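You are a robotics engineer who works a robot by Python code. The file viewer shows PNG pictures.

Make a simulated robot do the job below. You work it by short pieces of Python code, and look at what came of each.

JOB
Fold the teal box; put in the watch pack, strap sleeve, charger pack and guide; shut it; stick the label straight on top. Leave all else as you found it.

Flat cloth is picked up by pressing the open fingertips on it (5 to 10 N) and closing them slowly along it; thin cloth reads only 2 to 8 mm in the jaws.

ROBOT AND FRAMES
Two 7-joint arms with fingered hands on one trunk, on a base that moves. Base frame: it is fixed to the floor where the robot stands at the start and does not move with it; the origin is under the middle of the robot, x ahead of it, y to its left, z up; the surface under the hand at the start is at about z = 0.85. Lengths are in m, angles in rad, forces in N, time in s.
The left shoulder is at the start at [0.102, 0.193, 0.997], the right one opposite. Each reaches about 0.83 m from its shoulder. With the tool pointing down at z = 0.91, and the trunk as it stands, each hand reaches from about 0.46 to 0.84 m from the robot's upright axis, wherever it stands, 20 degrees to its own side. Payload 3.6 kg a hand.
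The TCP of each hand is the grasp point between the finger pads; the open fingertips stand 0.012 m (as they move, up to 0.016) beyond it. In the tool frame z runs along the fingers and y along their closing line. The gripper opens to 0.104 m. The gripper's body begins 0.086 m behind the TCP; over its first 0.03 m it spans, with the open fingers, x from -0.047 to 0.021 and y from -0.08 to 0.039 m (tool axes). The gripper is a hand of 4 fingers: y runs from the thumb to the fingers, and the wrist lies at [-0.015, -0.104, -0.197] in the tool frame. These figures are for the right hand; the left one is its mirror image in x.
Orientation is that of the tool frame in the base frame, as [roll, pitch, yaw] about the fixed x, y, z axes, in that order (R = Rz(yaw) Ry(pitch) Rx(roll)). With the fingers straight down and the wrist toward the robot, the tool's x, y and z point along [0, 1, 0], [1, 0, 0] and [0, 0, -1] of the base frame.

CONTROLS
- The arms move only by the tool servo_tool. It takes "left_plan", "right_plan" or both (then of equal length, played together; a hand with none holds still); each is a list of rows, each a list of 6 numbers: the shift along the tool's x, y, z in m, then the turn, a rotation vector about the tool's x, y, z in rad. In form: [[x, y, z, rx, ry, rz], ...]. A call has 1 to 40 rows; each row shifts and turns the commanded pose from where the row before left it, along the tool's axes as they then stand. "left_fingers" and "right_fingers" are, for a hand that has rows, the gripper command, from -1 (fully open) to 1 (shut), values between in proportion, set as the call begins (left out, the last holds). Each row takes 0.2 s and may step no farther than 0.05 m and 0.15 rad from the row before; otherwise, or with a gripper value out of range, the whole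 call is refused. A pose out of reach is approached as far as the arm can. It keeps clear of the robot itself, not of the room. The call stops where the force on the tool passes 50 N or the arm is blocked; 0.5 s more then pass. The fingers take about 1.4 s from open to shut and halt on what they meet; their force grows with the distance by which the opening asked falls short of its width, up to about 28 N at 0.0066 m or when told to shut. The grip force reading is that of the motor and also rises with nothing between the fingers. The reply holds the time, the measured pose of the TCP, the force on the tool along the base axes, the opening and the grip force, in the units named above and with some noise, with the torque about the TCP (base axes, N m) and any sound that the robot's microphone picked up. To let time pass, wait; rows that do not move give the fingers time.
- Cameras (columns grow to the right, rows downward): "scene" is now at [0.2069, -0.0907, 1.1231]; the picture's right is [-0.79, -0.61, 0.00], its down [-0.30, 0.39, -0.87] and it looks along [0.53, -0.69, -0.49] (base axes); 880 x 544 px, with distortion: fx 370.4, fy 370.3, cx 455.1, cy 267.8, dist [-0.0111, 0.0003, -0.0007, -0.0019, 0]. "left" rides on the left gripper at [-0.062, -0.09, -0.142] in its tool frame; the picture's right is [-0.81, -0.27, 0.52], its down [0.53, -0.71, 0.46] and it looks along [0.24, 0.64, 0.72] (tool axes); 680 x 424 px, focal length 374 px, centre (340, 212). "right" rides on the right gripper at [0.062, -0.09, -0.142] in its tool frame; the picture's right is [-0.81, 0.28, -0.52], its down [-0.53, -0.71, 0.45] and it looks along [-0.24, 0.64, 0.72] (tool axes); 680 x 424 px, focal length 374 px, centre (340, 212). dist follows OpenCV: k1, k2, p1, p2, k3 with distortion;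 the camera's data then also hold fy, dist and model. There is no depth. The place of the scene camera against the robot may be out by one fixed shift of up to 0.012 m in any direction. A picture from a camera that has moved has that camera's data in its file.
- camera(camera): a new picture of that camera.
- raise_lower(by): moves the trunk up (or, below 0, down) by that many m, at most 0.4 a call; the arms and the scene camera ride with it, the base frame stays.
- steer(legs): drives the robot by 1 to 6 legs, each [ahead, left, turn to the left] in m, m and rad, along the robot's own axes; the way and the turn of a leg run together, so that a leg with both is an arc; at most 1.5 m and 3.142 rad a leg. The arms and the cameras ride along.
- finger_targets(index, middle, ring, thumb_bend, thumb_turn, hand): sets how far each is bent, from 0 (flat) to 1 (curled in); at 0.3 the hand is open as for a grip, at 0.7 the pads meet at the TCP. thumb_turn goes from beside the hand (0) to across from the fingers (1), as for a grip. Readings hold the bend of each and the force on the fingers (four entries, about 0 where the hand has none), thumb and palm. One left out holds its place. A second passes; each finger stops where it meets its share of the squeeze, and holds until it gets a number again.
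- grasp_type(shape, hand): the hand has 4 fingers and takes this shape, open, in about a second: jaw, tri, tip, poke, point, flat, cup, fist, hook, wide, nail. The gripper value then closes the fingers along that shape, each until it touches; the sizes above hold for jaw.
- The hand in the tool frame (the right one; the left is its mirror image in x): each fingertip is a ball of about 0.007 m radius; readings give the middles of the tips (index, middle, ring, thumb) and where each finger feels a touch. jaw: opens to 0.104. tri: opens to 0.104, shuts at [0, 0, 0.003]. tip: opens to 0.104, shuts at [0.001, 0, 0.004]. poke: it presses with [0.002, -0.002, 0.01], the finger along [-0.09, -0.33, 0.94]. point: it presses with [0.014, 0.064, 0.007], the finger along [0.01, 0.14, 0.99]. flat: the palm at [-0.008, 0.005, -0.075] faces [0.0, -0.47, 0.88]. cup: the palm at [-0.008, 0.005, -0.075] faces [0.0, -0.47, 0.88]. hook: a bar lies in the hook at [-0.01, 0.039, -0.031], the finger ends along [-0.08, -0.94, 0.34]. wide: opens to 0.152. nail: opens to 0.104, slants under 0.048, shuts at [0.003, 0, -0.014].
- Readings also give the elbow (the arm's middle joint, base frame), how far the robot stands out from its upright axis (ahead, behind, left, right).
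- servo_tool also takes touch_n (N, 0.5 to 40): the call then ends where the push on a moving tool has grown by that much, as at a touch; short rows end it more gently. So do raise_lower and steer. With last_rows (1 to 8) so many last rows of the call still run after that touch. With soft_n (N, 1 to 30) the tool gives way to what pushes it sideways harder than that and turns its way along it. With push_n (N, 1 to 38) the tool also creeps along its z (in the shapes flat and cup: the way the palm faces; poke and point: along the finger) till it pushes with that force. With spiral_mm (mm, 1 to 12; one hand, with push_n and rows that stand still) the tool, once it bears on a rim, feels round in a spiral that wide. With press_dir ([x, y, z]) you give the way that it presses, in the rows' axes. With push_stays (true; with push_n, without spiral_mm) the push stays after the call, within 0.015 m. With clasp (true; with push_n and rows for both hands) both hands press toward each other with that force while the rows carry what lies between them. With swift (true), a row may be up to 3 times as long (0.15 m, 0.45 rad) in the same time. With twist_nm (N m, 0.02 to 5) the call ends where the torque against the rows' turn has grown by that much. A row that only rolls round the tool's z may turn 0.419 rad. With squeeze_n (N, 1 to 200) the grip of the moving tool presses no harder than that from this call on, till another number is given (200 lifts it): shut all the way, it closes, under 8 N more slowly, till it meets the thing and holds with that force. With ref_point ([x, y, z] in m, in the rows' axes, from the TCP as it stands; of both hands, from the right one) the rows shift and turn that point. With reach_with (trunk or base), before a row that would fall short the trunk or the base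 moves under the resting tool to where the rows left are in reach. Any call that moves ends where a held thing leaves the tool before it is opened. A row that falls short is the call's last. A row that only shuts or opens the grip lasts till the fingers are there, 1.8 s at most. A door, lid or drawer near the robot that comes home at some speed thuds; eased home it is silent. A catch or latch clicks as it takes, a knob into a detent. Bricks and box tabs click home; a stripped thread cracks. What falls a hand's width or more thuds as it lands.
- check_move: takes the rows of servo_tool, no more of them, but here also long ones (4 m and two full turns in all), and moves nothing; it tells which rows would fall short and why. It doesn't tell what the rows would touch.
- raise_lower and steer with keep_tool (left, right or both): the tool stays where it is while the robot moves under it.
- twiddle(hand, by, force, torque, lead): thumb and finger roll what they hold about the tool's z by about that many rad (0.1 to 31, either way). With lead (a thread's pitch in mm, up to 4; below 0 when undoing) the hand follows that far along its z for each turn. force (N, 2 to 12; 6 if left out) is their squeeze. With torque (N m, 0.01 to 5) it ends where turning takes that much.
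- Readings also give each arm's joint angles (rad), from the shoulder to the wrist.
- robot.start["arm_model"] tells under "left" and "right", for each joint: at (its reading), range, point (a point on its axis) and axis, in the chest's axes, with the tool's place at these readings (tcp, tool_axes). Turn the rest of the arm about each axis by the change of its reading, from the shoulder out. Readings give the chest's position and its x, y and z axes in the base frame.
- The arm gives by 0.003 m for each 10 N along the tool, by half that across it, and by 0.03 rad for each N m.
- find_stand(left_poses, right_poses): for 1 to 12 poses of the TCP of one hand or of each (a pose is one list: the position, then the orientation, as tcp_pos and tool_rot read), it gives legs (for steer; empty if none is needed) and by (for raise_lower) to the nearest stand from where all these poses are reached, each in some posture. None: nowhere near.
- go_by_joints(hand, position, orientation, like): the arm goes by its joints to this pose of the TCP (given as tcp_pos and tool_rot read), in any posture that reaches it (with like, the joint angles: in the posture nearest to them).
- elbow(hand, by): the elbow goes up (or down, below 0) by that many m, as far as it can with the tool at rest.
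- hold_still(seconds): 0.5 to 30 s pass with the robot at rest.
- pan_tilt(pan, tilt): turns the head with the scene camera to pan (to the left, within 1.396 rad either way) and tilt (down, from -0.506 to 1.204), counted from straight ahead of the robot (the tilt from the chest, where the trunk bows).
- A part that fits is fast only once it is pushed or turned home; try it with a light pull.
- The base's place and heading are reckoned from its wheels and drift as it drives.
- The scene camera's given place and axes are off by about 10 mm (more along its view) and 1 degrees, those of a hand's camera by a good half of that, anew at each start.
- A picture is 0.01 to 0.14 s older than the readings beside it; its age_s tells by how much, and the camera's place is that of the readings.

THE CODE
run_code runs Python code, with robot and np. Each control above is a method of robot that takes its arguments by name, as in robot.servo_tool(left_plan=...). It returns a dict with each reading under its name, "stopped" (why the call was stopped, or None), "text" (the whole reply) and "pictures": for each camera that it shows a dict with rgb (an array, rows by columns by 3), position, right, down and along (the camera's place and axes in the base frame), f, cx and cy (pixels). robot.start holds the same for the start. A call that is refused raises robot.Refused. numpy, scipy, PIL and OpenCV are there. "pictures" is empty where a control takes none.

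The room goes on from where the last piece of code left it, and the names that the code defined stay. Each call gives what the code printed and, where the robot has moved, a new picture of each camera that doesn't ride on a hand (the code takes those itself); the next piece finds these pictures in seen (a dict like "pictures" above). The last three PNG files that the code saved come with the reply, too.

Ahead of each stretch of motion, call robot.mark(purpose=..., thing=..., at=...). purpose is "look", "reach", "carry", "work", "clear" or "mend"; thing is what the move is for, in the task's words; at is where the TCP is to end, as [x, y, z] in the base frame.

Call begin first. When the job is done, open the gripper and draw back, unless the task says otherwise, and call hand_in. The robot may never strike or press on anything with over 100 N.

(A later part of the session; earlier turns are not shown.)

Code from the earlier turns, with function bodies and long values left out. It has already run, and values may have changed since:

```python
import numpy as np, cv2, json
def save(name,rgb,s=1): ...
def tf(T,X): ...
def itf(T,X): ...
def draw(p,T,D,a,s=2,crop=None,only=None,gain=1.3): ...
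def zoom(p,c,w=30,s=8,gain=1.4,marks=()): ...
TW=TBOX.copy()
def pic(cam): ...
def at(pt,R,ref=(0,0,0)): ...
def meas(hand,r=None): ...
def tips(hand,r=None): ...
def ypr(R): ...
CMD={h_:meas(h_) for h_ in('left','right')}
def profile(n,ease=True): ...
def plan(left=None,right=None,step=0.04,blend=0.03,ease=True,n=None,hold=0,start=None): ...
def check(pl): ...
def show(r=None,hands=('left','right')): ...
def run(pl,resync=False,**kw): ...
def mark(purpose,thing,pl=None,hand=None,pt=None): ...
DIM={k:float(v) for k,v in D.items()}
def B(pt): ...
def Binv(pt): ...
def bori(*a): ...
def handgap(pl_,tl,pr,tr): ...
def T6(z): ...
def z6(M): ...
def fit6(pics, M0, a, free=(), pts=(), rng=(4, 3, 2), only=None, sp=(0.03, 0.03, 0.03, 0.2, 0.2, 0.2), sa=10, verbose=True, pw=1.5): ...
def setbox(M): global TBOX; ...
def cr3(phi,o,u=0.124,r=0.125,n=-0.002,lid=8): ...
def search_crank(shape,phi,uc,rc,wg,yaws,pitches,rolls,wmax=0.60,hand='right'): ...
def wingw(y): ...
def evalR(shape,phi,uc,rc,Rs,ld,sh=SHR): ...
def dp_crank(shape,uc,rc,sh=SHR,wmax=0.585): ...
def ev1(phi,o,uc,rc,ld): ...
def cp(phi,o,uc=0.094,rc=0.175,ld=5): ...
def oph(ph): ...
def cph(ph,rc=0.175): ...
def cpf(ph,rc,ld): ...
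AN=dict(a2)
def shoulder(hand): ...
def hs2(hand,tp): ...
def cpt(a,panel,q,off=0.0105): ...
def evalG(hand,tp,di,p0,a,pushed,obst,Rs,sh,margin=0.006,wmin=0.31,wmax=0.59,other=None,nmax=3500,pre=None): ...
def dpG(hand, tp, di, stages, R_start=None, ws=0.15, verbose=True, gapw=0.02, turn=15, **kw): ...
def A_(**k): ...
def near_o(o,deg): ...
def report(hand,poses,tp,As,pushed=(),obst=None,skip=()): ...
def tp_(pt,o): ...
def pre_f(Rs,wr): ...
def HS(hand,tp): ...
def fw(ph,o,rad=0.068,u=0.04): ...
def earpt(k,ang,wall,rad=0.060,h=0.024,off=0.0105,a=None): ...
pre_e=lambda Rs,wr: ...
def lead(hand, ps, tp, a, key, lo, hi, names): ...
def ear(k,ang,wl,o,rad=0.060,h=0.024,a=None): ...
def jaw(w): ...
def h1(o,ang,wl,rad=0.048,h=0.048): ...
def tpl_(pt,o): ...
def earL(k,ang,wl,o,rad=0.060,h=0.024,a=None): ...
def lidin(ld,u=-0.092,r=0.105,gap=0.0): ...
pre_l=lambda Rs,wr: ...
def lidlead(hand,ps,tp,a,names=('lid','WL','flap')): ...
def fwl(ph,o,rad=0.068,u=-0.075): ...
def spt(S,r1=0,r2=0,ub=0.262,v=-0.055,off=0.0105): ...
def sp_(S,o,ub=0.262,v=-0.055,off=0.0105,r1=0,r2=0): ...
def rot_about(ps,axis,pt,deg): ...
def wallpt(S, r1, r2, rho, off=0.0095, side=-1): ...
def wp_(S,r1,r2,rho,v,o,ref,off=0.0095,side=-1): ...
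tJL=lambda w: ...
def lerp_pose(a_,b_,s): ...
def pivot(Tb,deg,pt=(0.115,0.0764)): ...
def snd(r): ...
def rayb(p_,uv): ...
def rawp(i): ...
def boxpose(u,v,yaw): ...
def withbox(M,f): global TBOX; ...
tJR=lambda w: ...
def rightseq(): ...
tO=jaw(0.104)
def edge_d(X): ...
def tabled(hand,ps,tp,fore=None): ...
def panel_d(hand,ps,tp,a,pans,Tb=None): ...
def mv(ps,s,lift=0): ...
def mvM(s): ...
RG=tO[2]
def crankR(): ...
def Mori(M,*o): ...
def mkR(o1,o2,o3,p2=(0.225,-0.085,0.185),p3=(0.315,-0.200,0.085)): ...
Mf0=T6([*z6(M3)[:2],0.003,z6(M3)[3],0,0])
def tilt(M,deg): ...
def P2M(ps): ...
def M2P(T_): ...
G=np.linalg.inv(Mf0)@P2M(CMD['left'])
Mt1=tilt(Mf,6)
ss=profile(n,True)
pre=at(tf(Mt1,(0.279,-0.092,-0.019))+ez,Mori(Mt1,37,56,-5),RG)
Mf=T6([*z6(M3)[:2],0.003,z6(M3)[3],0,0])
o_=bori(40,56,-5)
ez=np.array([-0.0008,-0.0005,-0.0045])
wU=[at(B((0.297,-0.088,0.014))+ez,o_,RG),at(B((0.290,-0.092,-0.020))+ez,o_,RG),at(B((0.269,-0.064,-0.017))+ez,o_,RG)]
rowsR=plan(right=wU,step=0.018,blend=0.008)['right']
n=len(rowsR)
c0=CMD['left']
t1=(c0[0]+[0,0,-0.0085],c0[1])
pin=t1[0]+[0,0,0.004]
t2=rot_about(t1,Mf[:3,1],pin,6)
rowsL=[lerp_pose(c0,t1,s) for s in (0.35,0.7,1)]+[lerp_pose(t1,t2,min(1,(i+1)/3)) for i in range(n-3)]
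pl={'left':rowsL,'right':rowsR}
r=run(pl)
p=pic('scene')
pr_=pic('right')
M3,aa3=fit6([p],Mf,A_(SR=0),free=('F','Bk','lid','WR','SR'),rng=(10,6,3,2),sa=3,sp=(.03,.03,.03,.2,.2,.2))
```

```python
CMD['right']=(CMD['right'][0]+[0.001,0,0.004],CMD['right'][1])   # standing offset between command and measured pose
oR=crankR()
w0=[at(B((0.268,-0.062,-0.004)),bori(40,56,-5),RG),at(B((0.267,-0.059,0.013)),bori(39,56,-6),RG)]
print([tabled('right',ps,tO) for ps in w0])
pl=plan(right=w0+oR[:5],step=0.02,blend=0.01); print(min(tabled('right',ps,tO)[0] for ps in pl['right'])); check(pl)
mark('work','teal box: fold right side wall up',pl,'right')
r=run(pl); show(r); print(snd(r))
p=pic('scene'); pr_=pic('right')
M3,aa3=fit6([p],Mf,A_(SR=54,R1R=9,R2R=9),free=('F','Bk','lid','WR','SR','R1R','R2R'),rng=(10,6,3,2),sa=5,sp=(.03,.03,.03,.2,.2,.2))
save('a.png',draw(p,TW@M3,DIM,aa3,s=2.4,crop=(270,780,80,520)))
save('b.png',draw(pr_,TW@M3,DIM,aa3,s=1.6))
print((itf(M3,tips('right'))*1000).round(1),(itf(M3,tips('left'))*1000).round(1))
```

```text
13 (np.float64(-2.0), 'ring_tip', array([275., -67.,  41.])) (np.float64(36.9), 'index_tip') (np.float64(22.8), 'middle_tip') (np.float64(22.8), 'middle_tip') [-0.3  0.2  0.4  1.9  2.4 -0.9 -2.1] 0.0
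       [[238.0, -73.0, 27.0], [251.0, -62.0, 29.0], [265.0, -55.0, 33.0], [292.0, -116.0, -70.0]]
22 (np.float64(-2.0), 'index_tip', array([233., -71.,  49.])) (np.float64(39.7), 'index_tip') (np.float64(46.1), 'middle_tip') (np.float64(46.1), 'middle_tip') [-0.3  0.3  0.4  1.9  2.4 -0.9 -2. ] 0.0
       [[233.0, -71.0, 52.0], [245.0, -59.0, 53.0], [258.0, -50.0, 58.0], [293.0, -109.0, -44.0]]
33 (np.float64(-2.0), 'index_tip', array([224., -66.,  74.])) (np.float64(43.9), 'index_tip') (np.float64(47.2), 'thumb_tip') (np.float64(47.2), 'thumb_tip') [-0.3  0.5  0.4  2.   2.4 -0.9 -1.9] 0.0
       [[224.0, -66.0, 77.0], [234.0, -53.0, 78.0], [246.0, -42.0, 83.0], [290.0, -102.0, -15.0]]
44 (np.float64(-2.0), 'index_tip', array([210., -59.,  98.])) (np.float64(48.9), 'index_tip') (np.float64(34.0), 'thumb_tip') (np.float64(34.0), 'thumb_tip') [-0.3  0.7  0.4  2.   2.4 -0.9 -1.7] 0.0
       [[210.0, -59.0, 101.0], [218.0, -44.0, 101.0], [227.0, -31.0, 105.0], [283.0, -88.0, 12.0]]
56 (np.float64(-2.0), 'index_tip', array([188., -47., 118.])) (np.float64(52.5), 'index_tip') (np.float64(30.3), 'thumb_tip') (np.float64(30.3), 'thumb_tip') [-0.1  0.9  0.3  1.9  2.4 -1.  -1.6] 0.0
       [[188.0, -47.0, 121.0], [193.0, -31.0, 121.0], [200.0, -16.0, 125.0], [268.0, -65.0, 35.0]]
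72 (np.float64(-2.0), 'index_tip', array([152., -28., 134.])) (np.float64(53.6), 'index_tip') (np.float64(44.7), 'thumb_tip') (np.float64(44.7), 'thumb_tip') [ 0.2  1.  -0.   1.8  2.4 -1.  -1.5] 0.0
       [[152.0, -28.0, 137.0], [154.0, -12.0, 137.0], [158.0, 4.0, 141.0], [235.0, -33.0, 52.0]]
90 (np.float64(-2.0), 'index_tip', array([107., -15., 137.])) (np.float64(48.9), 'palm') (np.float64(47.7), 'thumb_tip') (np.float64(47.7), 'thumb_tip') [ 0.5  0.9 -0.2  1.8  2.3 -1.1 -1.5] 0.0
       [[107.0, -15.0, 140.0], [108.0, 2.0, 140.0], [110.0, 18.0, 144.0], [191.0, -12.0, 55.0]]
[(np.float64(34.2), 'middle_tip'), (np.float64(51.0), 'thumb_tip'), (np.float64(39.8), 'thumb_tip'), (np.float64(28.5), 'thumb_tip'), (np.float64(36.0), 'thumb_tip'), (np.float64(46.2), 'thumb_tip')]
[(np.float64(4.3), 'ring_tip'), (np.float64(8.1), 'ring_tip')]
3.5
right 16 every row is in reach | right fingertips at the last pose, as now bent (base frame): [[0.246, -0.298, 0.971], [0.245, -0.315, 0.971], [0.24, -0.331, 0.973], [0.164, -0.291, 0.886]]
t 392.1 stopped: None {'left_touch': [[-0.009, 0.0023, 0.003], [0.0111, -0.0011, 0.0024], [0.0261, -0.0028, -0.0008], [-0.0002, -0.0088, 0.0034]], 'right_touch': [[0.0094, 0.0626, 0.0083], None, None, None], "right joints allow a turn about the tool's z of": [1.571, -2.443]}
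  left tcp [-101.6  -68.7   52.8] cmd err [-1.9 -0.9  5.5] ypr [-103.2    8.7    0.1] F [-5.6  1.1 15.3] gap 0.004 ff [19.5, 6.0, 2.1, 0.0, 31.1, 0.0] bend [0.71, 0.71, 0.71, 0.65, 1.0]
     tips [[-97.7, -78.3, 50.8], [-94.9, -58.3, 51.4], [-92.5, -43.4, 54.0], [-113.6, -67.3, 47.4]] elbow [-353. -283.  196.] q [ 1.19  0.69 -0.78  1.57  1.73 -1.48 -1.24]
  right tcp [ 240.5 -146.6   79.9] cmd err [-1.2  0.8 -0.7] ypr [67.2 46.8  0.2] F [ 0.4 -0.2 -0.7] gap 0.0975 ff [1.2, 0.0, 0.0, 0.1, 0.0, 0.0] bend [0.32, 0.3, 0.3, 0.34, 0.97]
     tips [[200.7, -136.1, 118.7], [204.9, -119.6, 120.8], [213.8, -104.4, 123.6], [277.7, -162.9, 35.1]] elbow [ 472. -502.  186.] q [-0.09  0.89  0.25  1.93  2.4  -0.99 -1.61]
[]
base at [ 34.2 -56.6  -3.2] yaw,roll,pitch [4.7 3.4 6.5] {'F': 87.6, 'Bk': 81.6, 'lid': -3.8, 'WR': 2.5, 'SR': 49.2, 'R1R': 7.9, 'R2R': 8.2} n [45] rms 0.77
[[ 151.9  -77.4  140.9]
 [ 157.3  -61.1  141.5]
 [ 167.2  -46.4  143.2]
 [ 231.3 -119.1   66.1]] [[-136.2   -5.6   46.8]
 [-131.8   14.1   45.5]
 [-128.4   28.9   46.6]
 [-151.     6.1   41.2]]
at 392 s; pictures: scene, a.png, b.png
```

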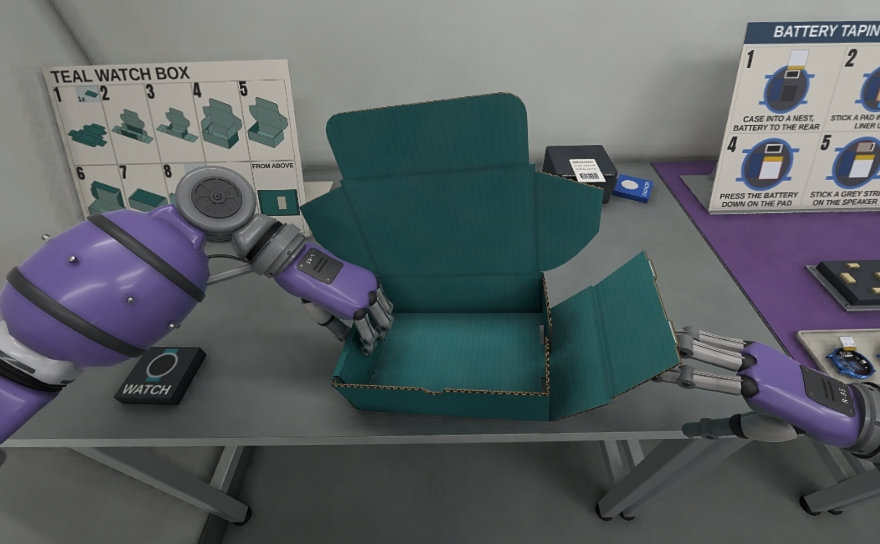

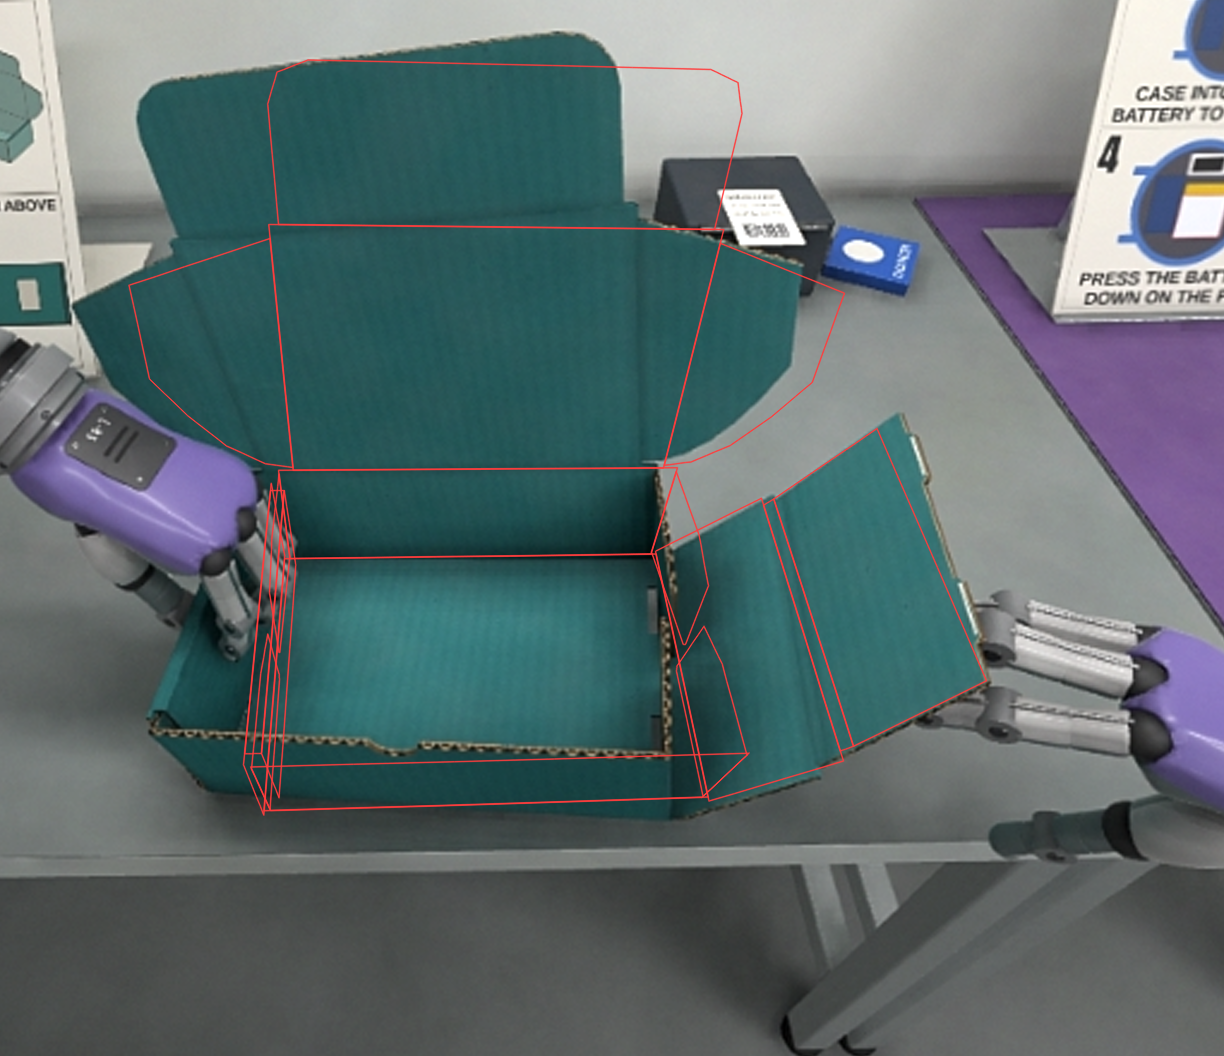

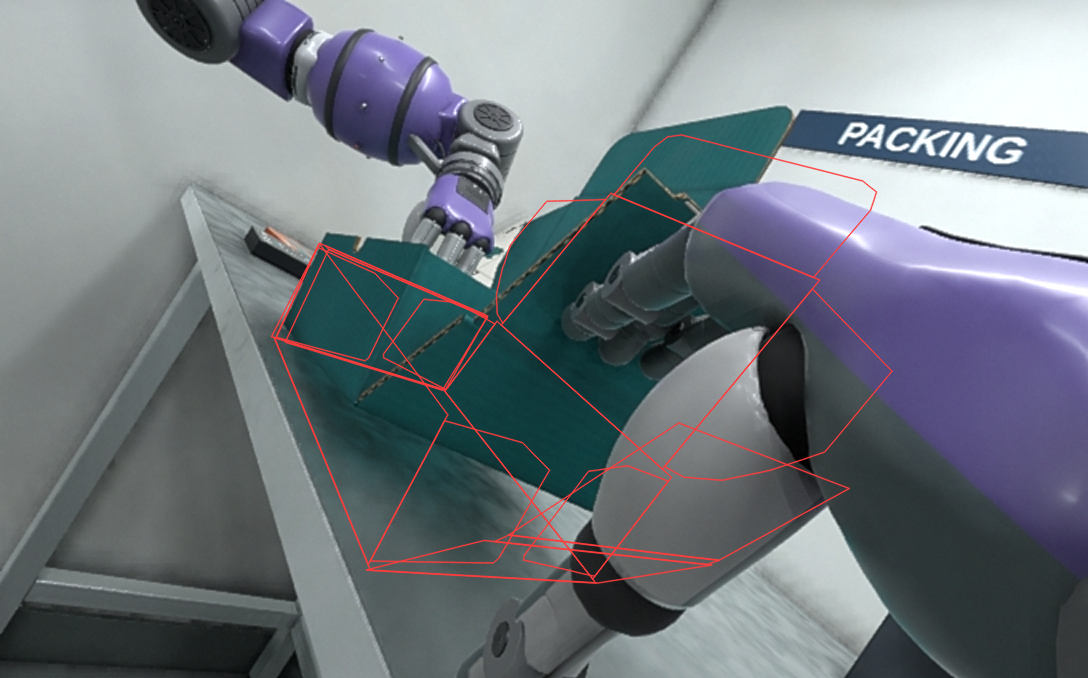

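```python
M3,aa3=fit6([p],tilt(Mf,8),A_(SR=35,R1R=10,R2R=10),free=('F','Bk','lid','WR','SR','R1R','R2R'),rng=(10,6,3,2),sa=8,sp=(.03,.03,.03,.2,.2,.2))
M4,aa4=fit6([p,pr_],M3,aa3,free=('F','Bk','lid','WR','SR','R1R','R2R'),rng=(6,3,2),sa=5,sp=(.03,.03,.03,.2,.2,.2))
save('a.png',draw(p,TW@M3,DIM,aa3,s=2.4,crop=(270,780,80,520)))
save('b.png',draw(pr_,TW@M4,DIM,aa4,s=1.6))
print((itf(M3,tips('right'))*1000).round(1),(itf(M3,tips('left'))*1000).round(1), tf(M3,(-0.1195,0,-0.003))*1000, tf(Mf,(-0.1195,0,-0.003))*1000)
```

```text
base at [ 16.9 -67.2  17.3] yaw,roll,pitch [-5.5 -8.4  0.7] {'F': 82.6, 'Bk': 89.0, 'lid': -2.6, 'WR': 4.0, 'SR': 42.5, 'R1R': 6.3, 'R2R': 4.8} n [103] rms 0.45
base at [ 17.2 -67.3  17.7] yaw,roll,pitch [-5.7 -8.7  0.3] {'F': 82.3, 'Bk': 89.5, 'lid': -3.0, 'WR': 4.7, 'SR': 42.3, 'R1R': 6.3, 'R2R': 5.2} n [95, 55] rms 0.56
[[202.3 -50.1  73.2]
 [205.2 -33.2  74.7]
 [213.  -17.3  76.2]
 [268.4 -70.4 -20.9]] [[-106.9  -21.4   49.8]
 [-105.9   -1.2   50.1]
 [-104.6   13.8   52.4]
 [-124.1  -12.1   48.9]] [-100.3211  -55.8827   -3.0872] [-101.1498  -56.2229    0.    ]
at 392 s; pictures: a.png, b.png
```

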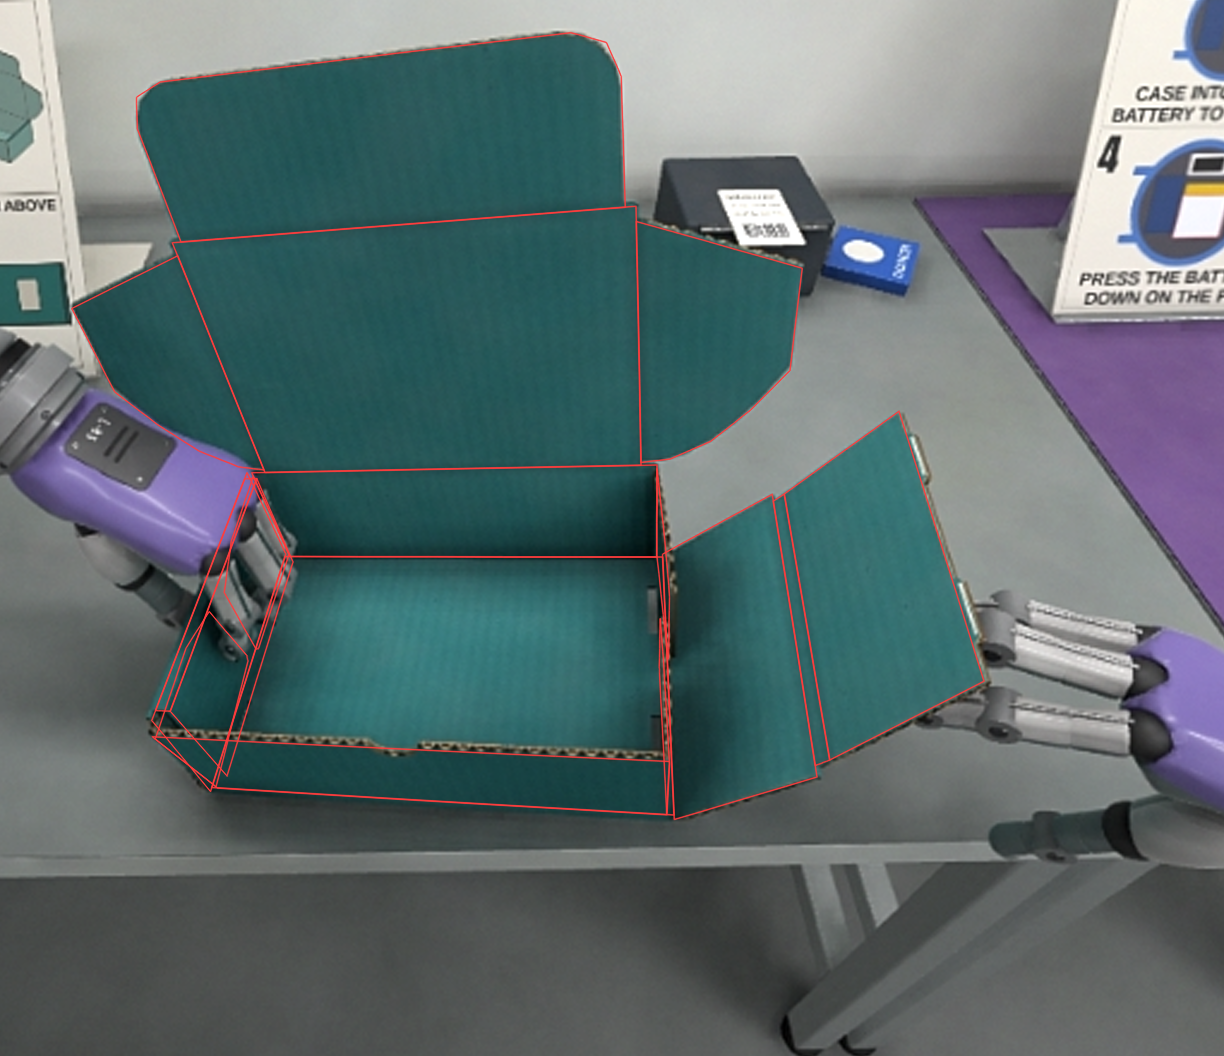

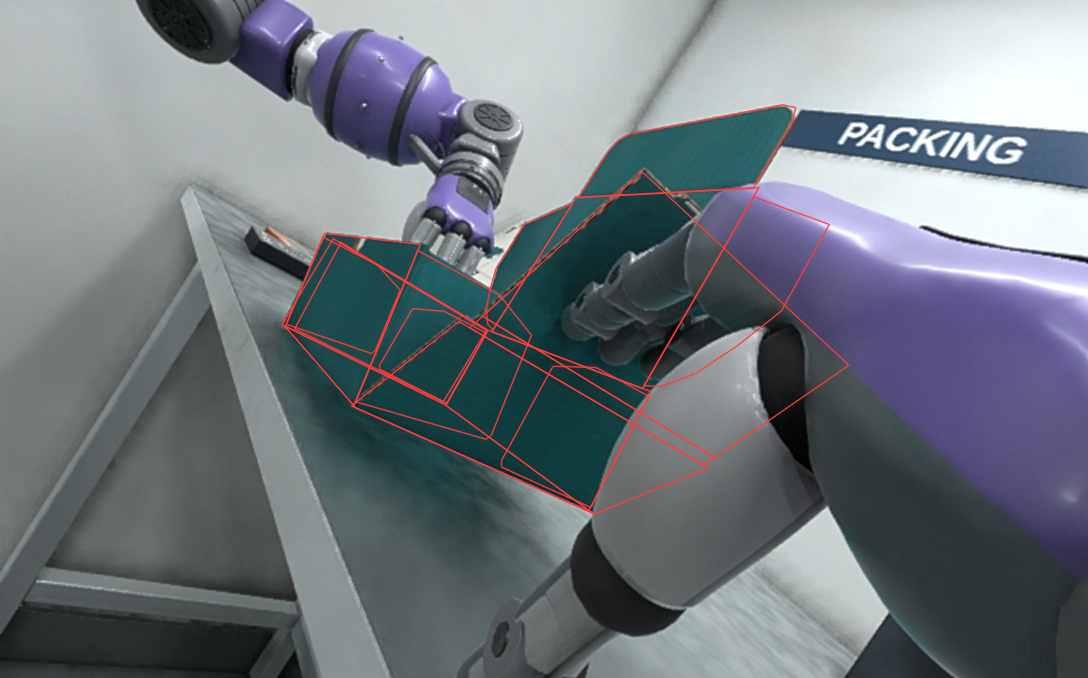

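```python
pl=plan(right=oR[5:],step=0.016,blend=0.01); n=len(pl['right']); print(n)
c0=CMD['left']; t1=(c0[0]+Mf[:3,0]*0.005+[0,0,-0.002],c0[1])
pl['left']=[lerp_pose(c0,t1,min(1,(i+1)/3)) for i in range(n)]
mark('work','teal box: fold right side wall up',pl,'right')
r=run(pl); show(r); print(snd(r))
p=pic('scene'); pr_=pic('right'); pl_=pic('left')
M3,aa3=fit6([p],tilt(Mf,1),A_(SR=87,R1R=11,R2R=11),free=('F','Bk','lid','WR','SR','R1R','R2R'),rng=(12,8,5,3,2),sa=5,sp=(.03,.03,.03,.2,.2,.2))
save('a.png',draw(p,TW@M3,DIM,aa3,s=2.4,crop=(270,780,80,520)))
save('b.png',draw(pr_,TW@M3,DIM,aa3,s=1.6)); save('c.png',draw(pl_,TW@M3,DIM,aa3,s=1.6))
print((itf(M3,tips('right'))*1000).round(1),(itf(M3,tips('left'))*1000).round(1))
```

```text
9
t 394.5 stopped: None {'left_touch': [[-0.0118, 0.0026, 0.0023], [0.0108, 0.0005, 0.0024], [0.026, -0.0014, -0.0011], [-0.003, -0.0083, 0.0028]], 'right_touch': [None, [-0.0069, 0.0618, 0.0122], None, None], "left joints allow a turn about the tool's z of": [2.094, -2.443], "right joints allow a turn about the tool's z of": [0.873, -2.269]}
  left tcp [-94.7 -66.4  53.7] cmd err [-0.1  1.9  8.4] ypr [-103.1    8.6    0.3] F [-3.9  5.1 17.1] gap 0.0032 ff [22.5, 6.4, 2.4, 0.0, 34.8, 0.0] bend [0.7, 0.71, 0.71, 0.65, 1.0]
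     tips [[-91.2, -79.1, 52.1], [-87.3, -55.6, 51.9], [-86.3, -40.4, 54.3], [-107.8, -67.7, 50.3]] elbow [-348. -280.  196.] q [ 1.2   0.68 -0.79  1.57  1.72 -1.47 -1.22]
  right tcp [165.2 -95.1 101. ] cmd err [-1.6  0.7  0.6] ypr [82.1 46.   0.4] F [ 2.4 -0.2  0.2] gap 0.0981 ff [0.0, 1.8, 0.0, 0.0, 0.1, 0.0] bend [0.3, 0.31, 0.3, 0.34, 0.97]
     tips [[121.4, -94.7, 142.1], [124.1, -77.9, 140.8], [128.0, -60.9, 144.1], [204.4, -100.8, 56.4]] elbow [ 459. -386.  167.] q [ 0.5   0.89 -0.22  1.78  2.29 -1.09 -1.44]
[]
base at [ 19.  -68.2   3.3] yaw,roll,pitch [-5.9 -0.9 -0.2] {'F': 66.3, 'Bk': 90.1, 'lid': -2.7, 'WR': 1.7, 'SR': 89.7, 'R1R': 10.2, 'R2R': 9.8} n [95] rms 0.68
[[106.8 -16.3 137. ]
 [107.8   0.7 135.8]
 [109.9  17.9 139.1]
 [188.6 -13.5  50. ]] [[-107.7  -22.4   50.4]
 [-106.2    1.4   50.2]
 [-106.7   16.7   52.8]
 [-125.4  -12.7   48.9]]
at 395 s; pictures: scene, a.png, b.png, c.png
```

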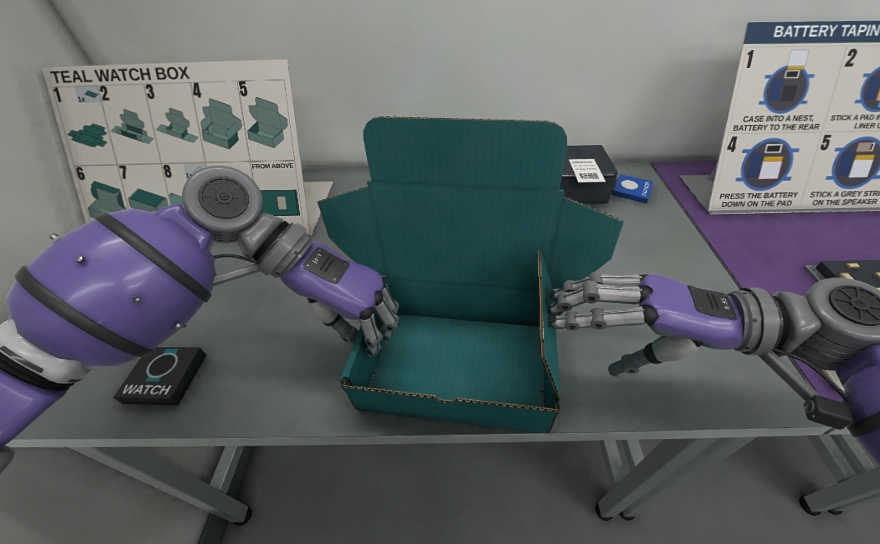

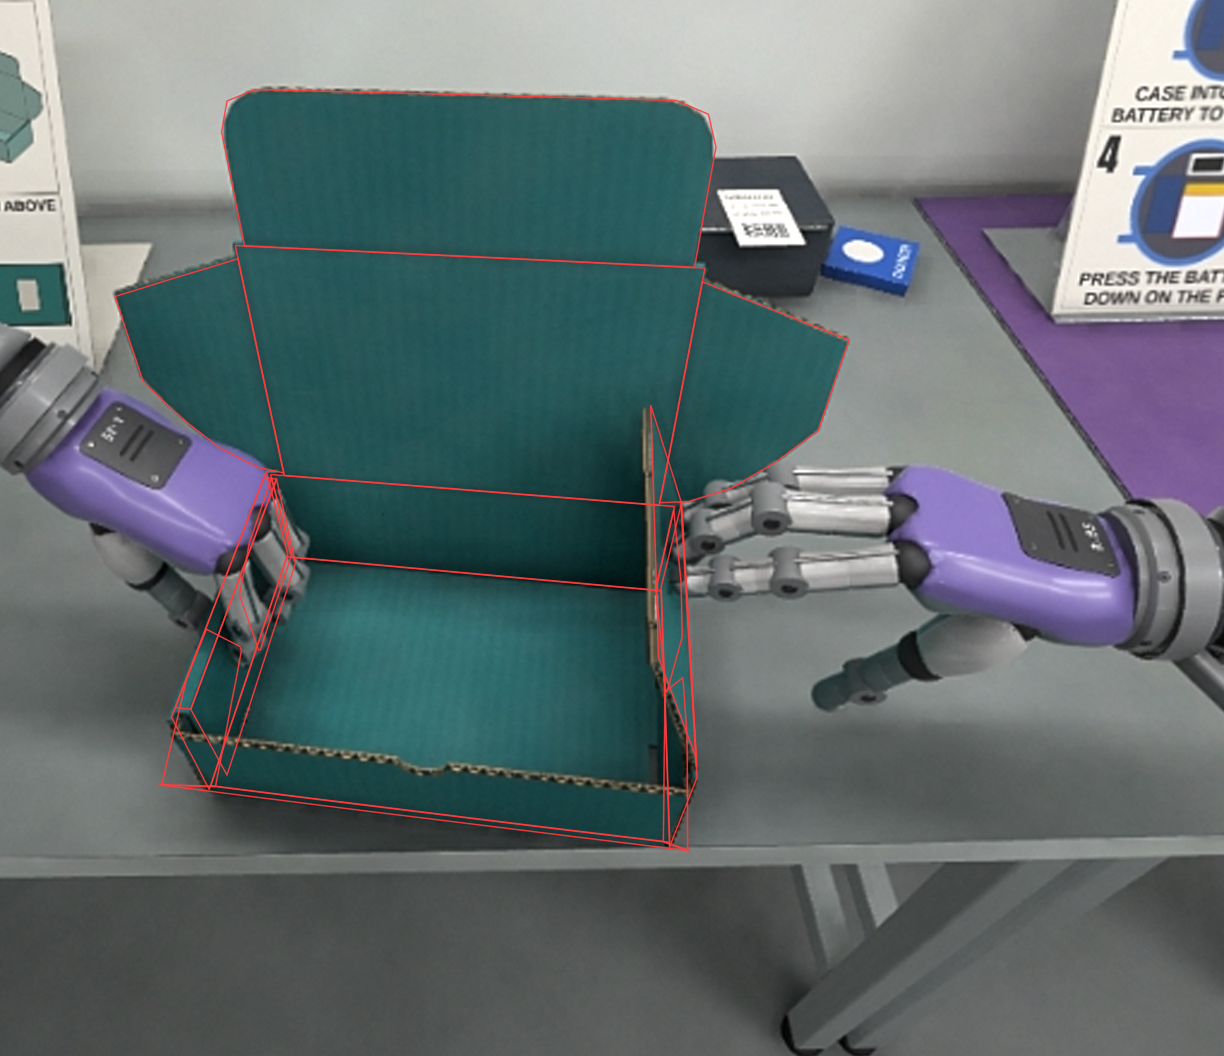

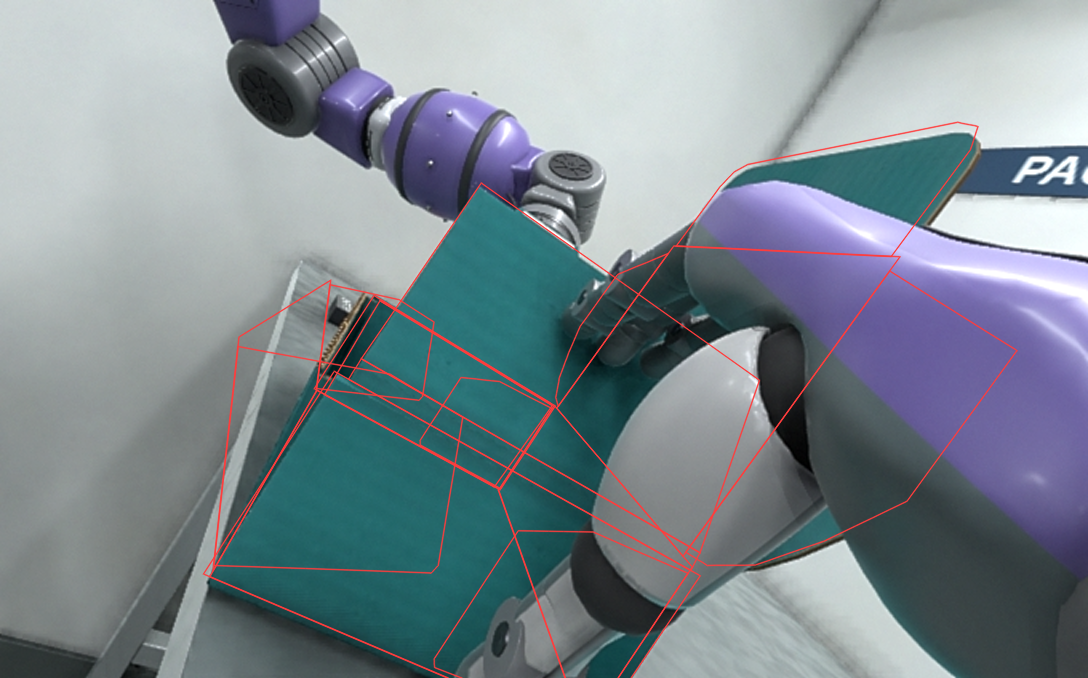

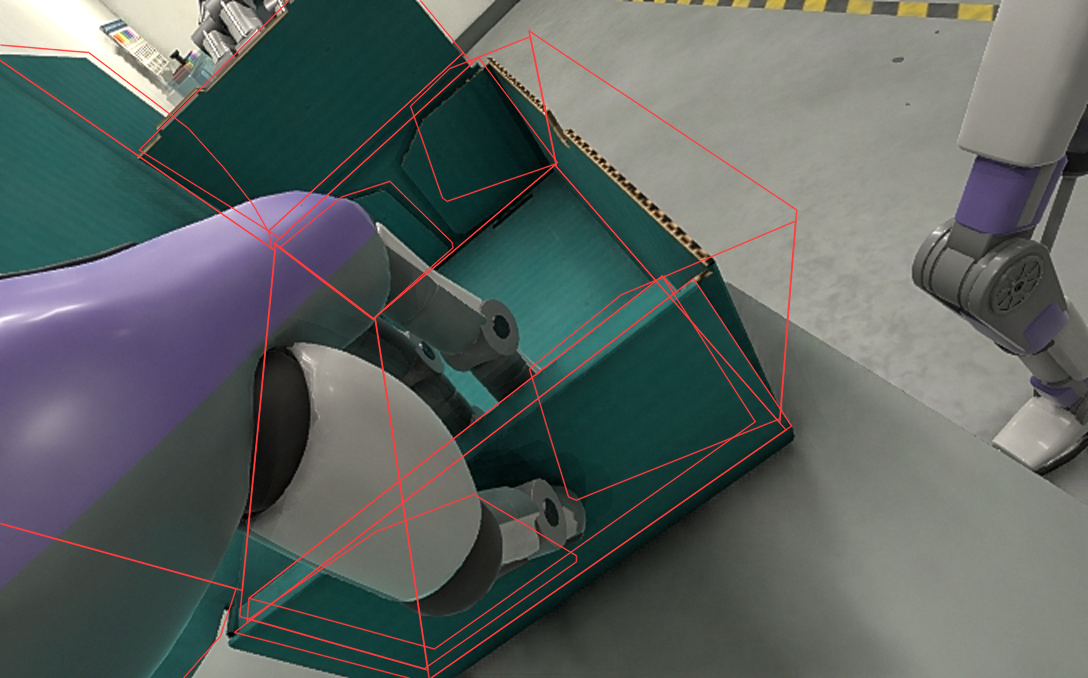

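```python
M3,aa3=fit6([p],Mf,A_(SR=89.7,R1R=10,R2R=10),free=('Bk','lid','SR'),rng=(5,3,2),sa=3,sp=(.03,.03,.001,.2,.005,.005))
Mf=T6([*z6(M3)[:2],0.003,z6(M3)[3],0,0]); setbox(Mf); Tb_=Mf
AN.update(SR=90,R1R=10,R2R=10,BR=90,FR=90,Bk=90)
t48=jaw(0.048)
rollR=[(25,0.054,46),(45,0.050,42),(70,0.044,34),(90,0.042,27),(110,0.044,21),(130,0.050,16),(150,0.054,12)]
wRR=[wp_(90,th/2,th/2,rho,-0.011,(90,pt,0),t48[0],0.0085,side=1) for th,rho,pt in rollR]
for ps in wRR: print((Binv(t48@ps[1].T+ps[0])*1000).round().tolist(), handgap(meas('left'),tJL(0.009),ps,t48))
rows=[lerp_pose(CMD['right'],wRR[0],s) for s in (0.2,0.47,0.74,1.0)]
rest=plan(right=wRR[1:],step=0.014,blend=0.008,ease=False,start={'right':wRR[0]})['right']
pl={'right':rows+rest}; check(pl)
mark('work','teal box: roll right inner wall over',pl,'right')
r=run(pl,right_fingers=0.077); show(r); print(snd(r))
p=pic('scene'); pr_=pic('right'); pl_=pic('left')
a=A_(R1R=75,R2R=75)
M3,aa3=fit6([p],Mf,a,free=('Bk','lid','SR'),rng=(8,5,3,2),sa=3,sp=(.03,.03,.003,.2,.02,.02))
save('a.png',draw(p,TW@M3,DIM,aa3,s=2.4,crop=(270,780,80,520)))
save('b.png',draw(pr_,TW@M3,DIM,aa3,s=1.6)); save('c.png',draw(pl_,TW@M3,DIM,aa3,s=1.6))
print((itf(M3,tips('right'))*1000).round(1))
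```

```text
base at [ 19.  -68.    2.6] yaw,roll,pitch [-5.6 -0.7  0.1] {'Bk': 89.8, 'lid': -2.7, 'SR': 89.8} n [83] rms 0.66
[[102.0, -11.0, 139.0], [102.0, 6.0, 139.0], [104.0, 22.0, 142.0], [146.0, -5.0, 94.0]] (172, 'ring', 'middle_tip')
[[86.0, -11.0, 127.0], [86.0, 6.0, 127.0], [88.0, 22.0, 131.0], [134.0, -5.0, 86.0]] (154, 'ring', 'middle_tip')
[[76.0, -11.0, 108.0], [76.0, 6.0, 108.0], [77.0, 22.0, 112.0], [128.0, -5.0, 74.0]] (141, 'ring', 'middle_tip')
[[71.0, -11.0, 93.0], [71.0, 6.0, 93.0], [72.0, 22.0, 97.0], [128.0, -5.0, 65.0]] (135, 'ring', 'middle_tip')
[[68.0, -11.0, 76.0], [68.0, 6.0, 76.0], [68.0, 22.0, 80.0], [127.0, -5.0, 55.0]] (130, 'ring', 'ring_tip')
[[68.0, -11.0, 57.0], [68.0, 6.0, 57.0], [68.0, 22.0, 61.0], [129.0, -5.0, 40.0]] (124, 'ring', 'ring')
[[77.0, -11.0, 38.0], [77.0, 6.0, 38.0], [77.0, 22.0, 43.0], [139.0, -5.0, 26.0]] (131, 'ring', 'ring')
right 19 every row is in reach | right fingertips at the last pose, as now bent (base frame): [[0.389, -0.315, 0.895], [0.391, -0.332, 0.893], [0.394, -0.349, 0.897], [0.274, -0.339, 0.871]]
t 398.8 stopped: None {'left_touch': [[-0.0131, 0.003, 0.0026], [0.0103, -0.0001, 0.0015], [0.0259, -0.0019, -0.001], [-0.0033, -0.0082, 0.0037]], 'right_touch': [[0.0061, 0.0259, 0.0062], [-0.0108, 0.0258, 0.0065], None, None], "right joints allow a turn about the tool's z of": [2.094, -2.793]}
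  left tcp [-94.6 -66.6  53.5] cmd err [0.1 1.8 8.2] ypr [-103.2    8.8    0.5] F [-1.8  4.7 16.2] gap 0.0032 ff [22.8, 6.6, 2.5, 0.0, 34.1, 0.0] bend [0.7, 0.71, 0.71, 0.65, 1.0]
     tips [[-91.1, -79.3, 51.9], [-87.0, -55.8, 51.7], [-86.0, -40.5, 54.2], [-106.2, -67.5, 49.6]] elbow [-349. -281.  196.] q [ 1.2   0.67 -0.79  1.57  1.72 -1.47 -1.23]
  right tcp [125.6 -83.2  36.5] cmd err [-0.2  0.3  0.6] ypr [84.6 12.2  0.7] F [-2.3  1.1  2.1] gap 0.0482 ff [0.7, 1.5, 0.0, 0.0, 0.0, 0.1] bend [0.51, 0.51, 0.52, 0.51, 1.0]
     tips [[93.4, -86.3, 39.2], [94.8, -68.8, 38.7], [97.1, -53.7, 43.4], [155.6, -86.3, 27.3]] elbow [ 447. -309.  188.] q [ 0.93  0.88 -0.7   1.89  1.61 -1.07 -0.86]
[]
base at [ 18.8 -68.   -0.6] yaw,roll,pitch [-5.7 -0.1  1.5] {'Bk': 88.2, 'lid': -2.5, 'SR': 91.6} n [79] rms 0.47
[[ 76.2  -9.8  39.9]
 [ 75.9   7.8  38.9]
 [ 76.7  23.2  43.2]
 [138.   -4.   27.7]]
at 399 s; pictures: scene, a.png, b.png, c.png
```

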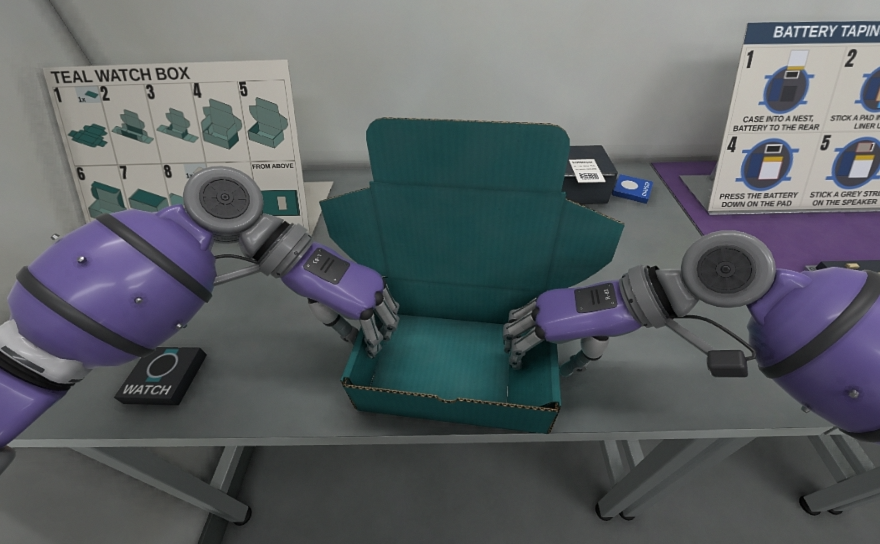

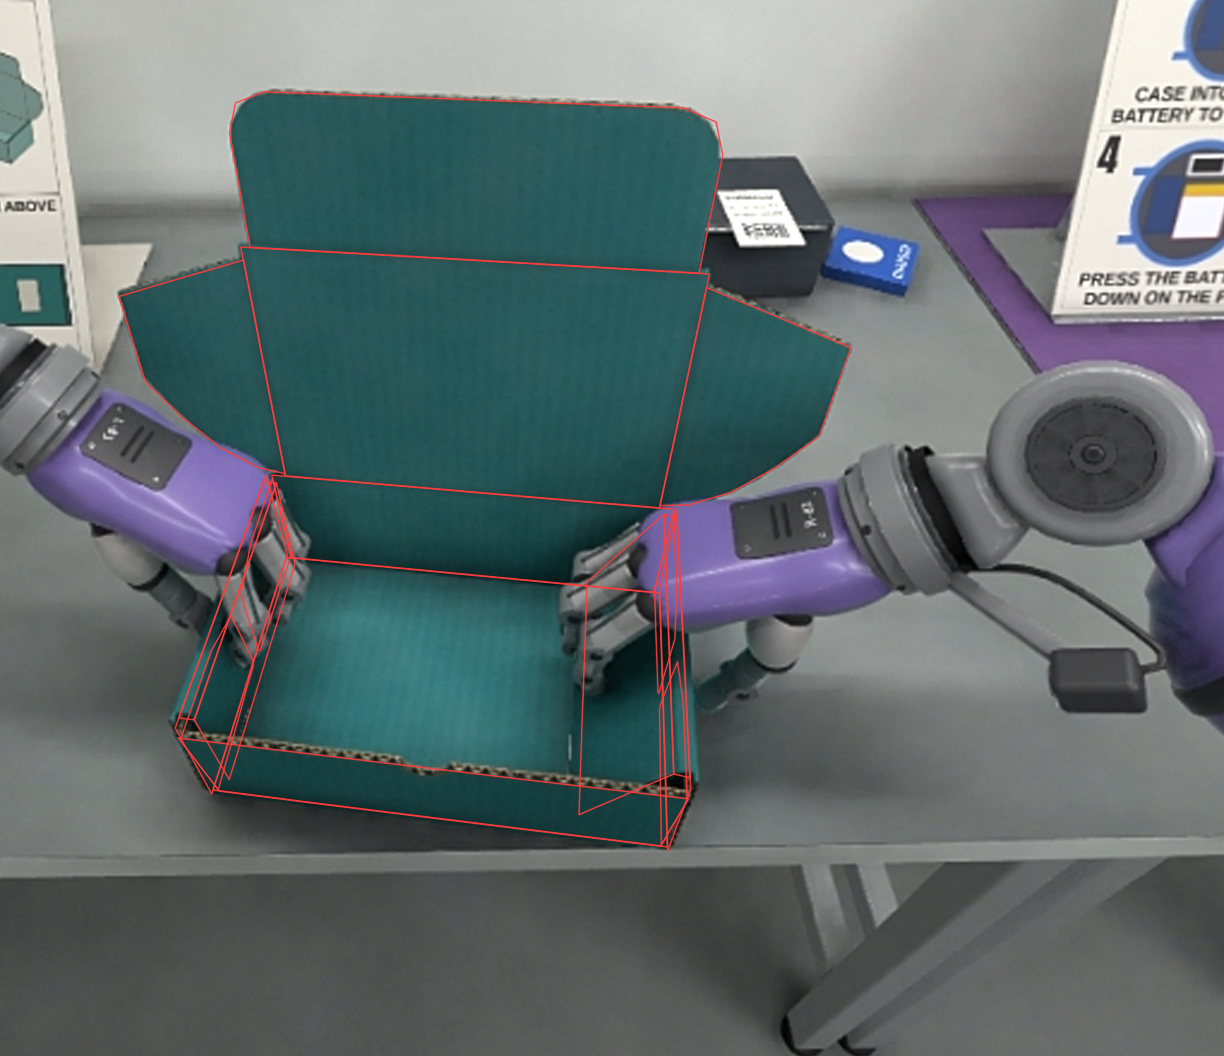

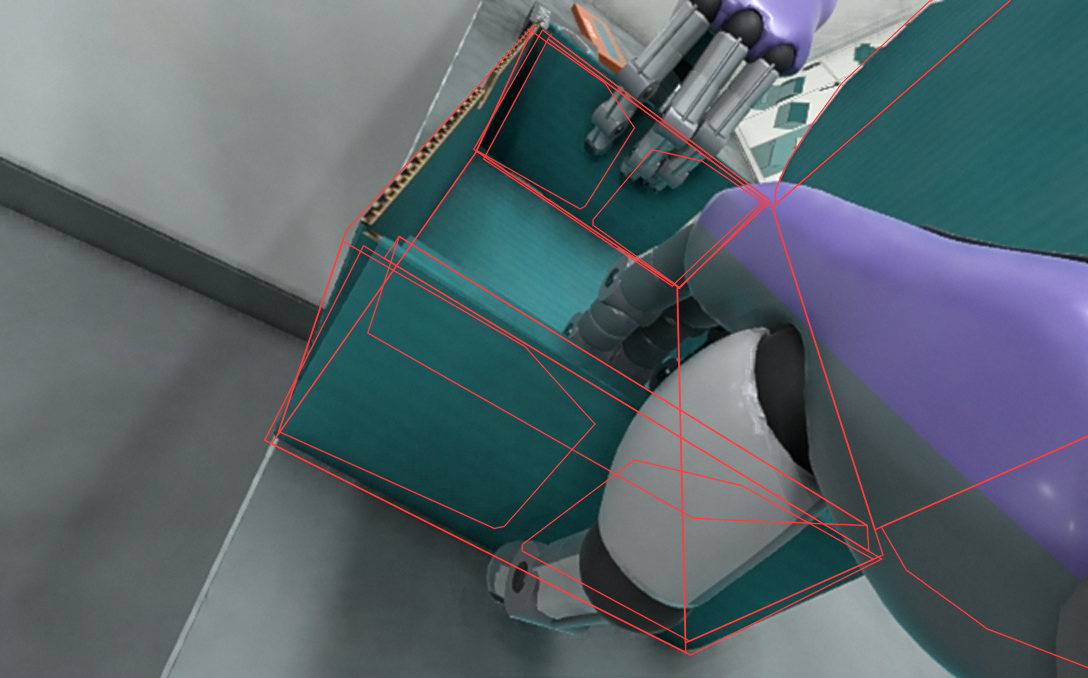

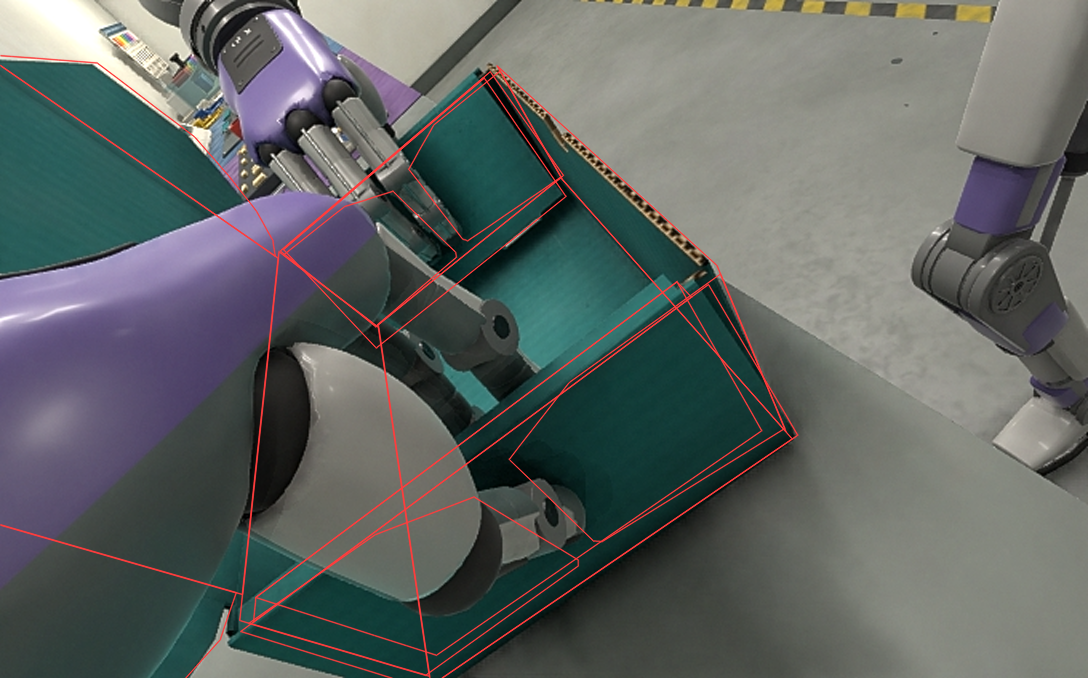

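```python
tg=at(B((0.1165,-0.005,0.029)),bori(90,9,0))
rows=[lerp_pose(CMD['right'],tg,s) for s in (0.15,0.35,0.55,0.7,0.85,1,1,1,1,1,1,1,1)]
mark('work','teal box: press right inner wall into its slots',{'right':rows},'right')
r=run({'right':rows},right_fingers=1,squeeze_n=200); show(r); print(snd(r))
print((Binv(tips('right'))*1000).round(1), r['right_grip_force'])
pl_=pic('left'); save('c.png',zoom(pl_,(320,130),w=70,s=7,gain=2))
```

```text
t 402.0 stopped: None {'left_mean force': [2.83, -3.67, 16.97], 'left_touch': [[-0.0126, 0.0026, 0.0034], [0.0104, -0.0004, 0.0022], [0.0255, -0.002, -0.0006], [-0.0027, -0.0082, 0.004]], 'right_mean force': [0.0, -0.07, 1.34], 'right_touch': [[0.0063, 0.0231, 0.0036], [-0.0111, 0.0225, 0.0041], [-0.0285, 0.0221, 0.001], [0.0015, -0.002, 0.0031]], "right joints allow a turn about the tool's z of": [2.094, -2.793]}
  left tcp [-94.5 -66.7  53.5] cmd err [0.2 1.7 8.2] ypr [-103.3    8.7    0.3] F [-2.3  3.8 17.1] gap 0.0032 ff [22.3, 6.6, 2.5, 0.0, 34.1, 0.1] bend [0.7, 0.71, 0.71, 0.65, 1.0]
     tips [[-91.0, -79.4, 51.9], [-87.0, -55.9, 51.7], [-85.9, -40.7, 54.1], [-106.2, -67.6, 49.7]] elbow [-349. -281.  196.] q [ 1.2   0.68 -0.79  1.57  1.72 -1.48 -1.23]
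  right tcp [133.6 -84.2  29.4] cmd err [-0.8  0.1  0.4] ypr [84.7  8.8  0.7] F [ 4.2 -0.2 -0.7] gap 0.0274 ff [11.4, 4.5, 2.2, 0.1, 22.0, 0.1] bend [0.55, 0.55, 0.55, 0.66, 1.0]
     tips [[106.8, -87.5, 30.4], [108.1, -70.7, 30.7], [109.7, -54.3, 32.6], [140.6, -85.5, 27.6]] elbow [ 447. -308.  194.] q [ 0.94  0.89 -0.73  1.89  1.57 -1.1  -0.84]
[]
[[ 89.3 -10.8  30.4]
 [ 89.    6.   30.7]
 [ 88.9  22.5  32.6]
 [122.8  -5.6  27.6]] 28.1
at 402 s; pictures: scene, c.png
```

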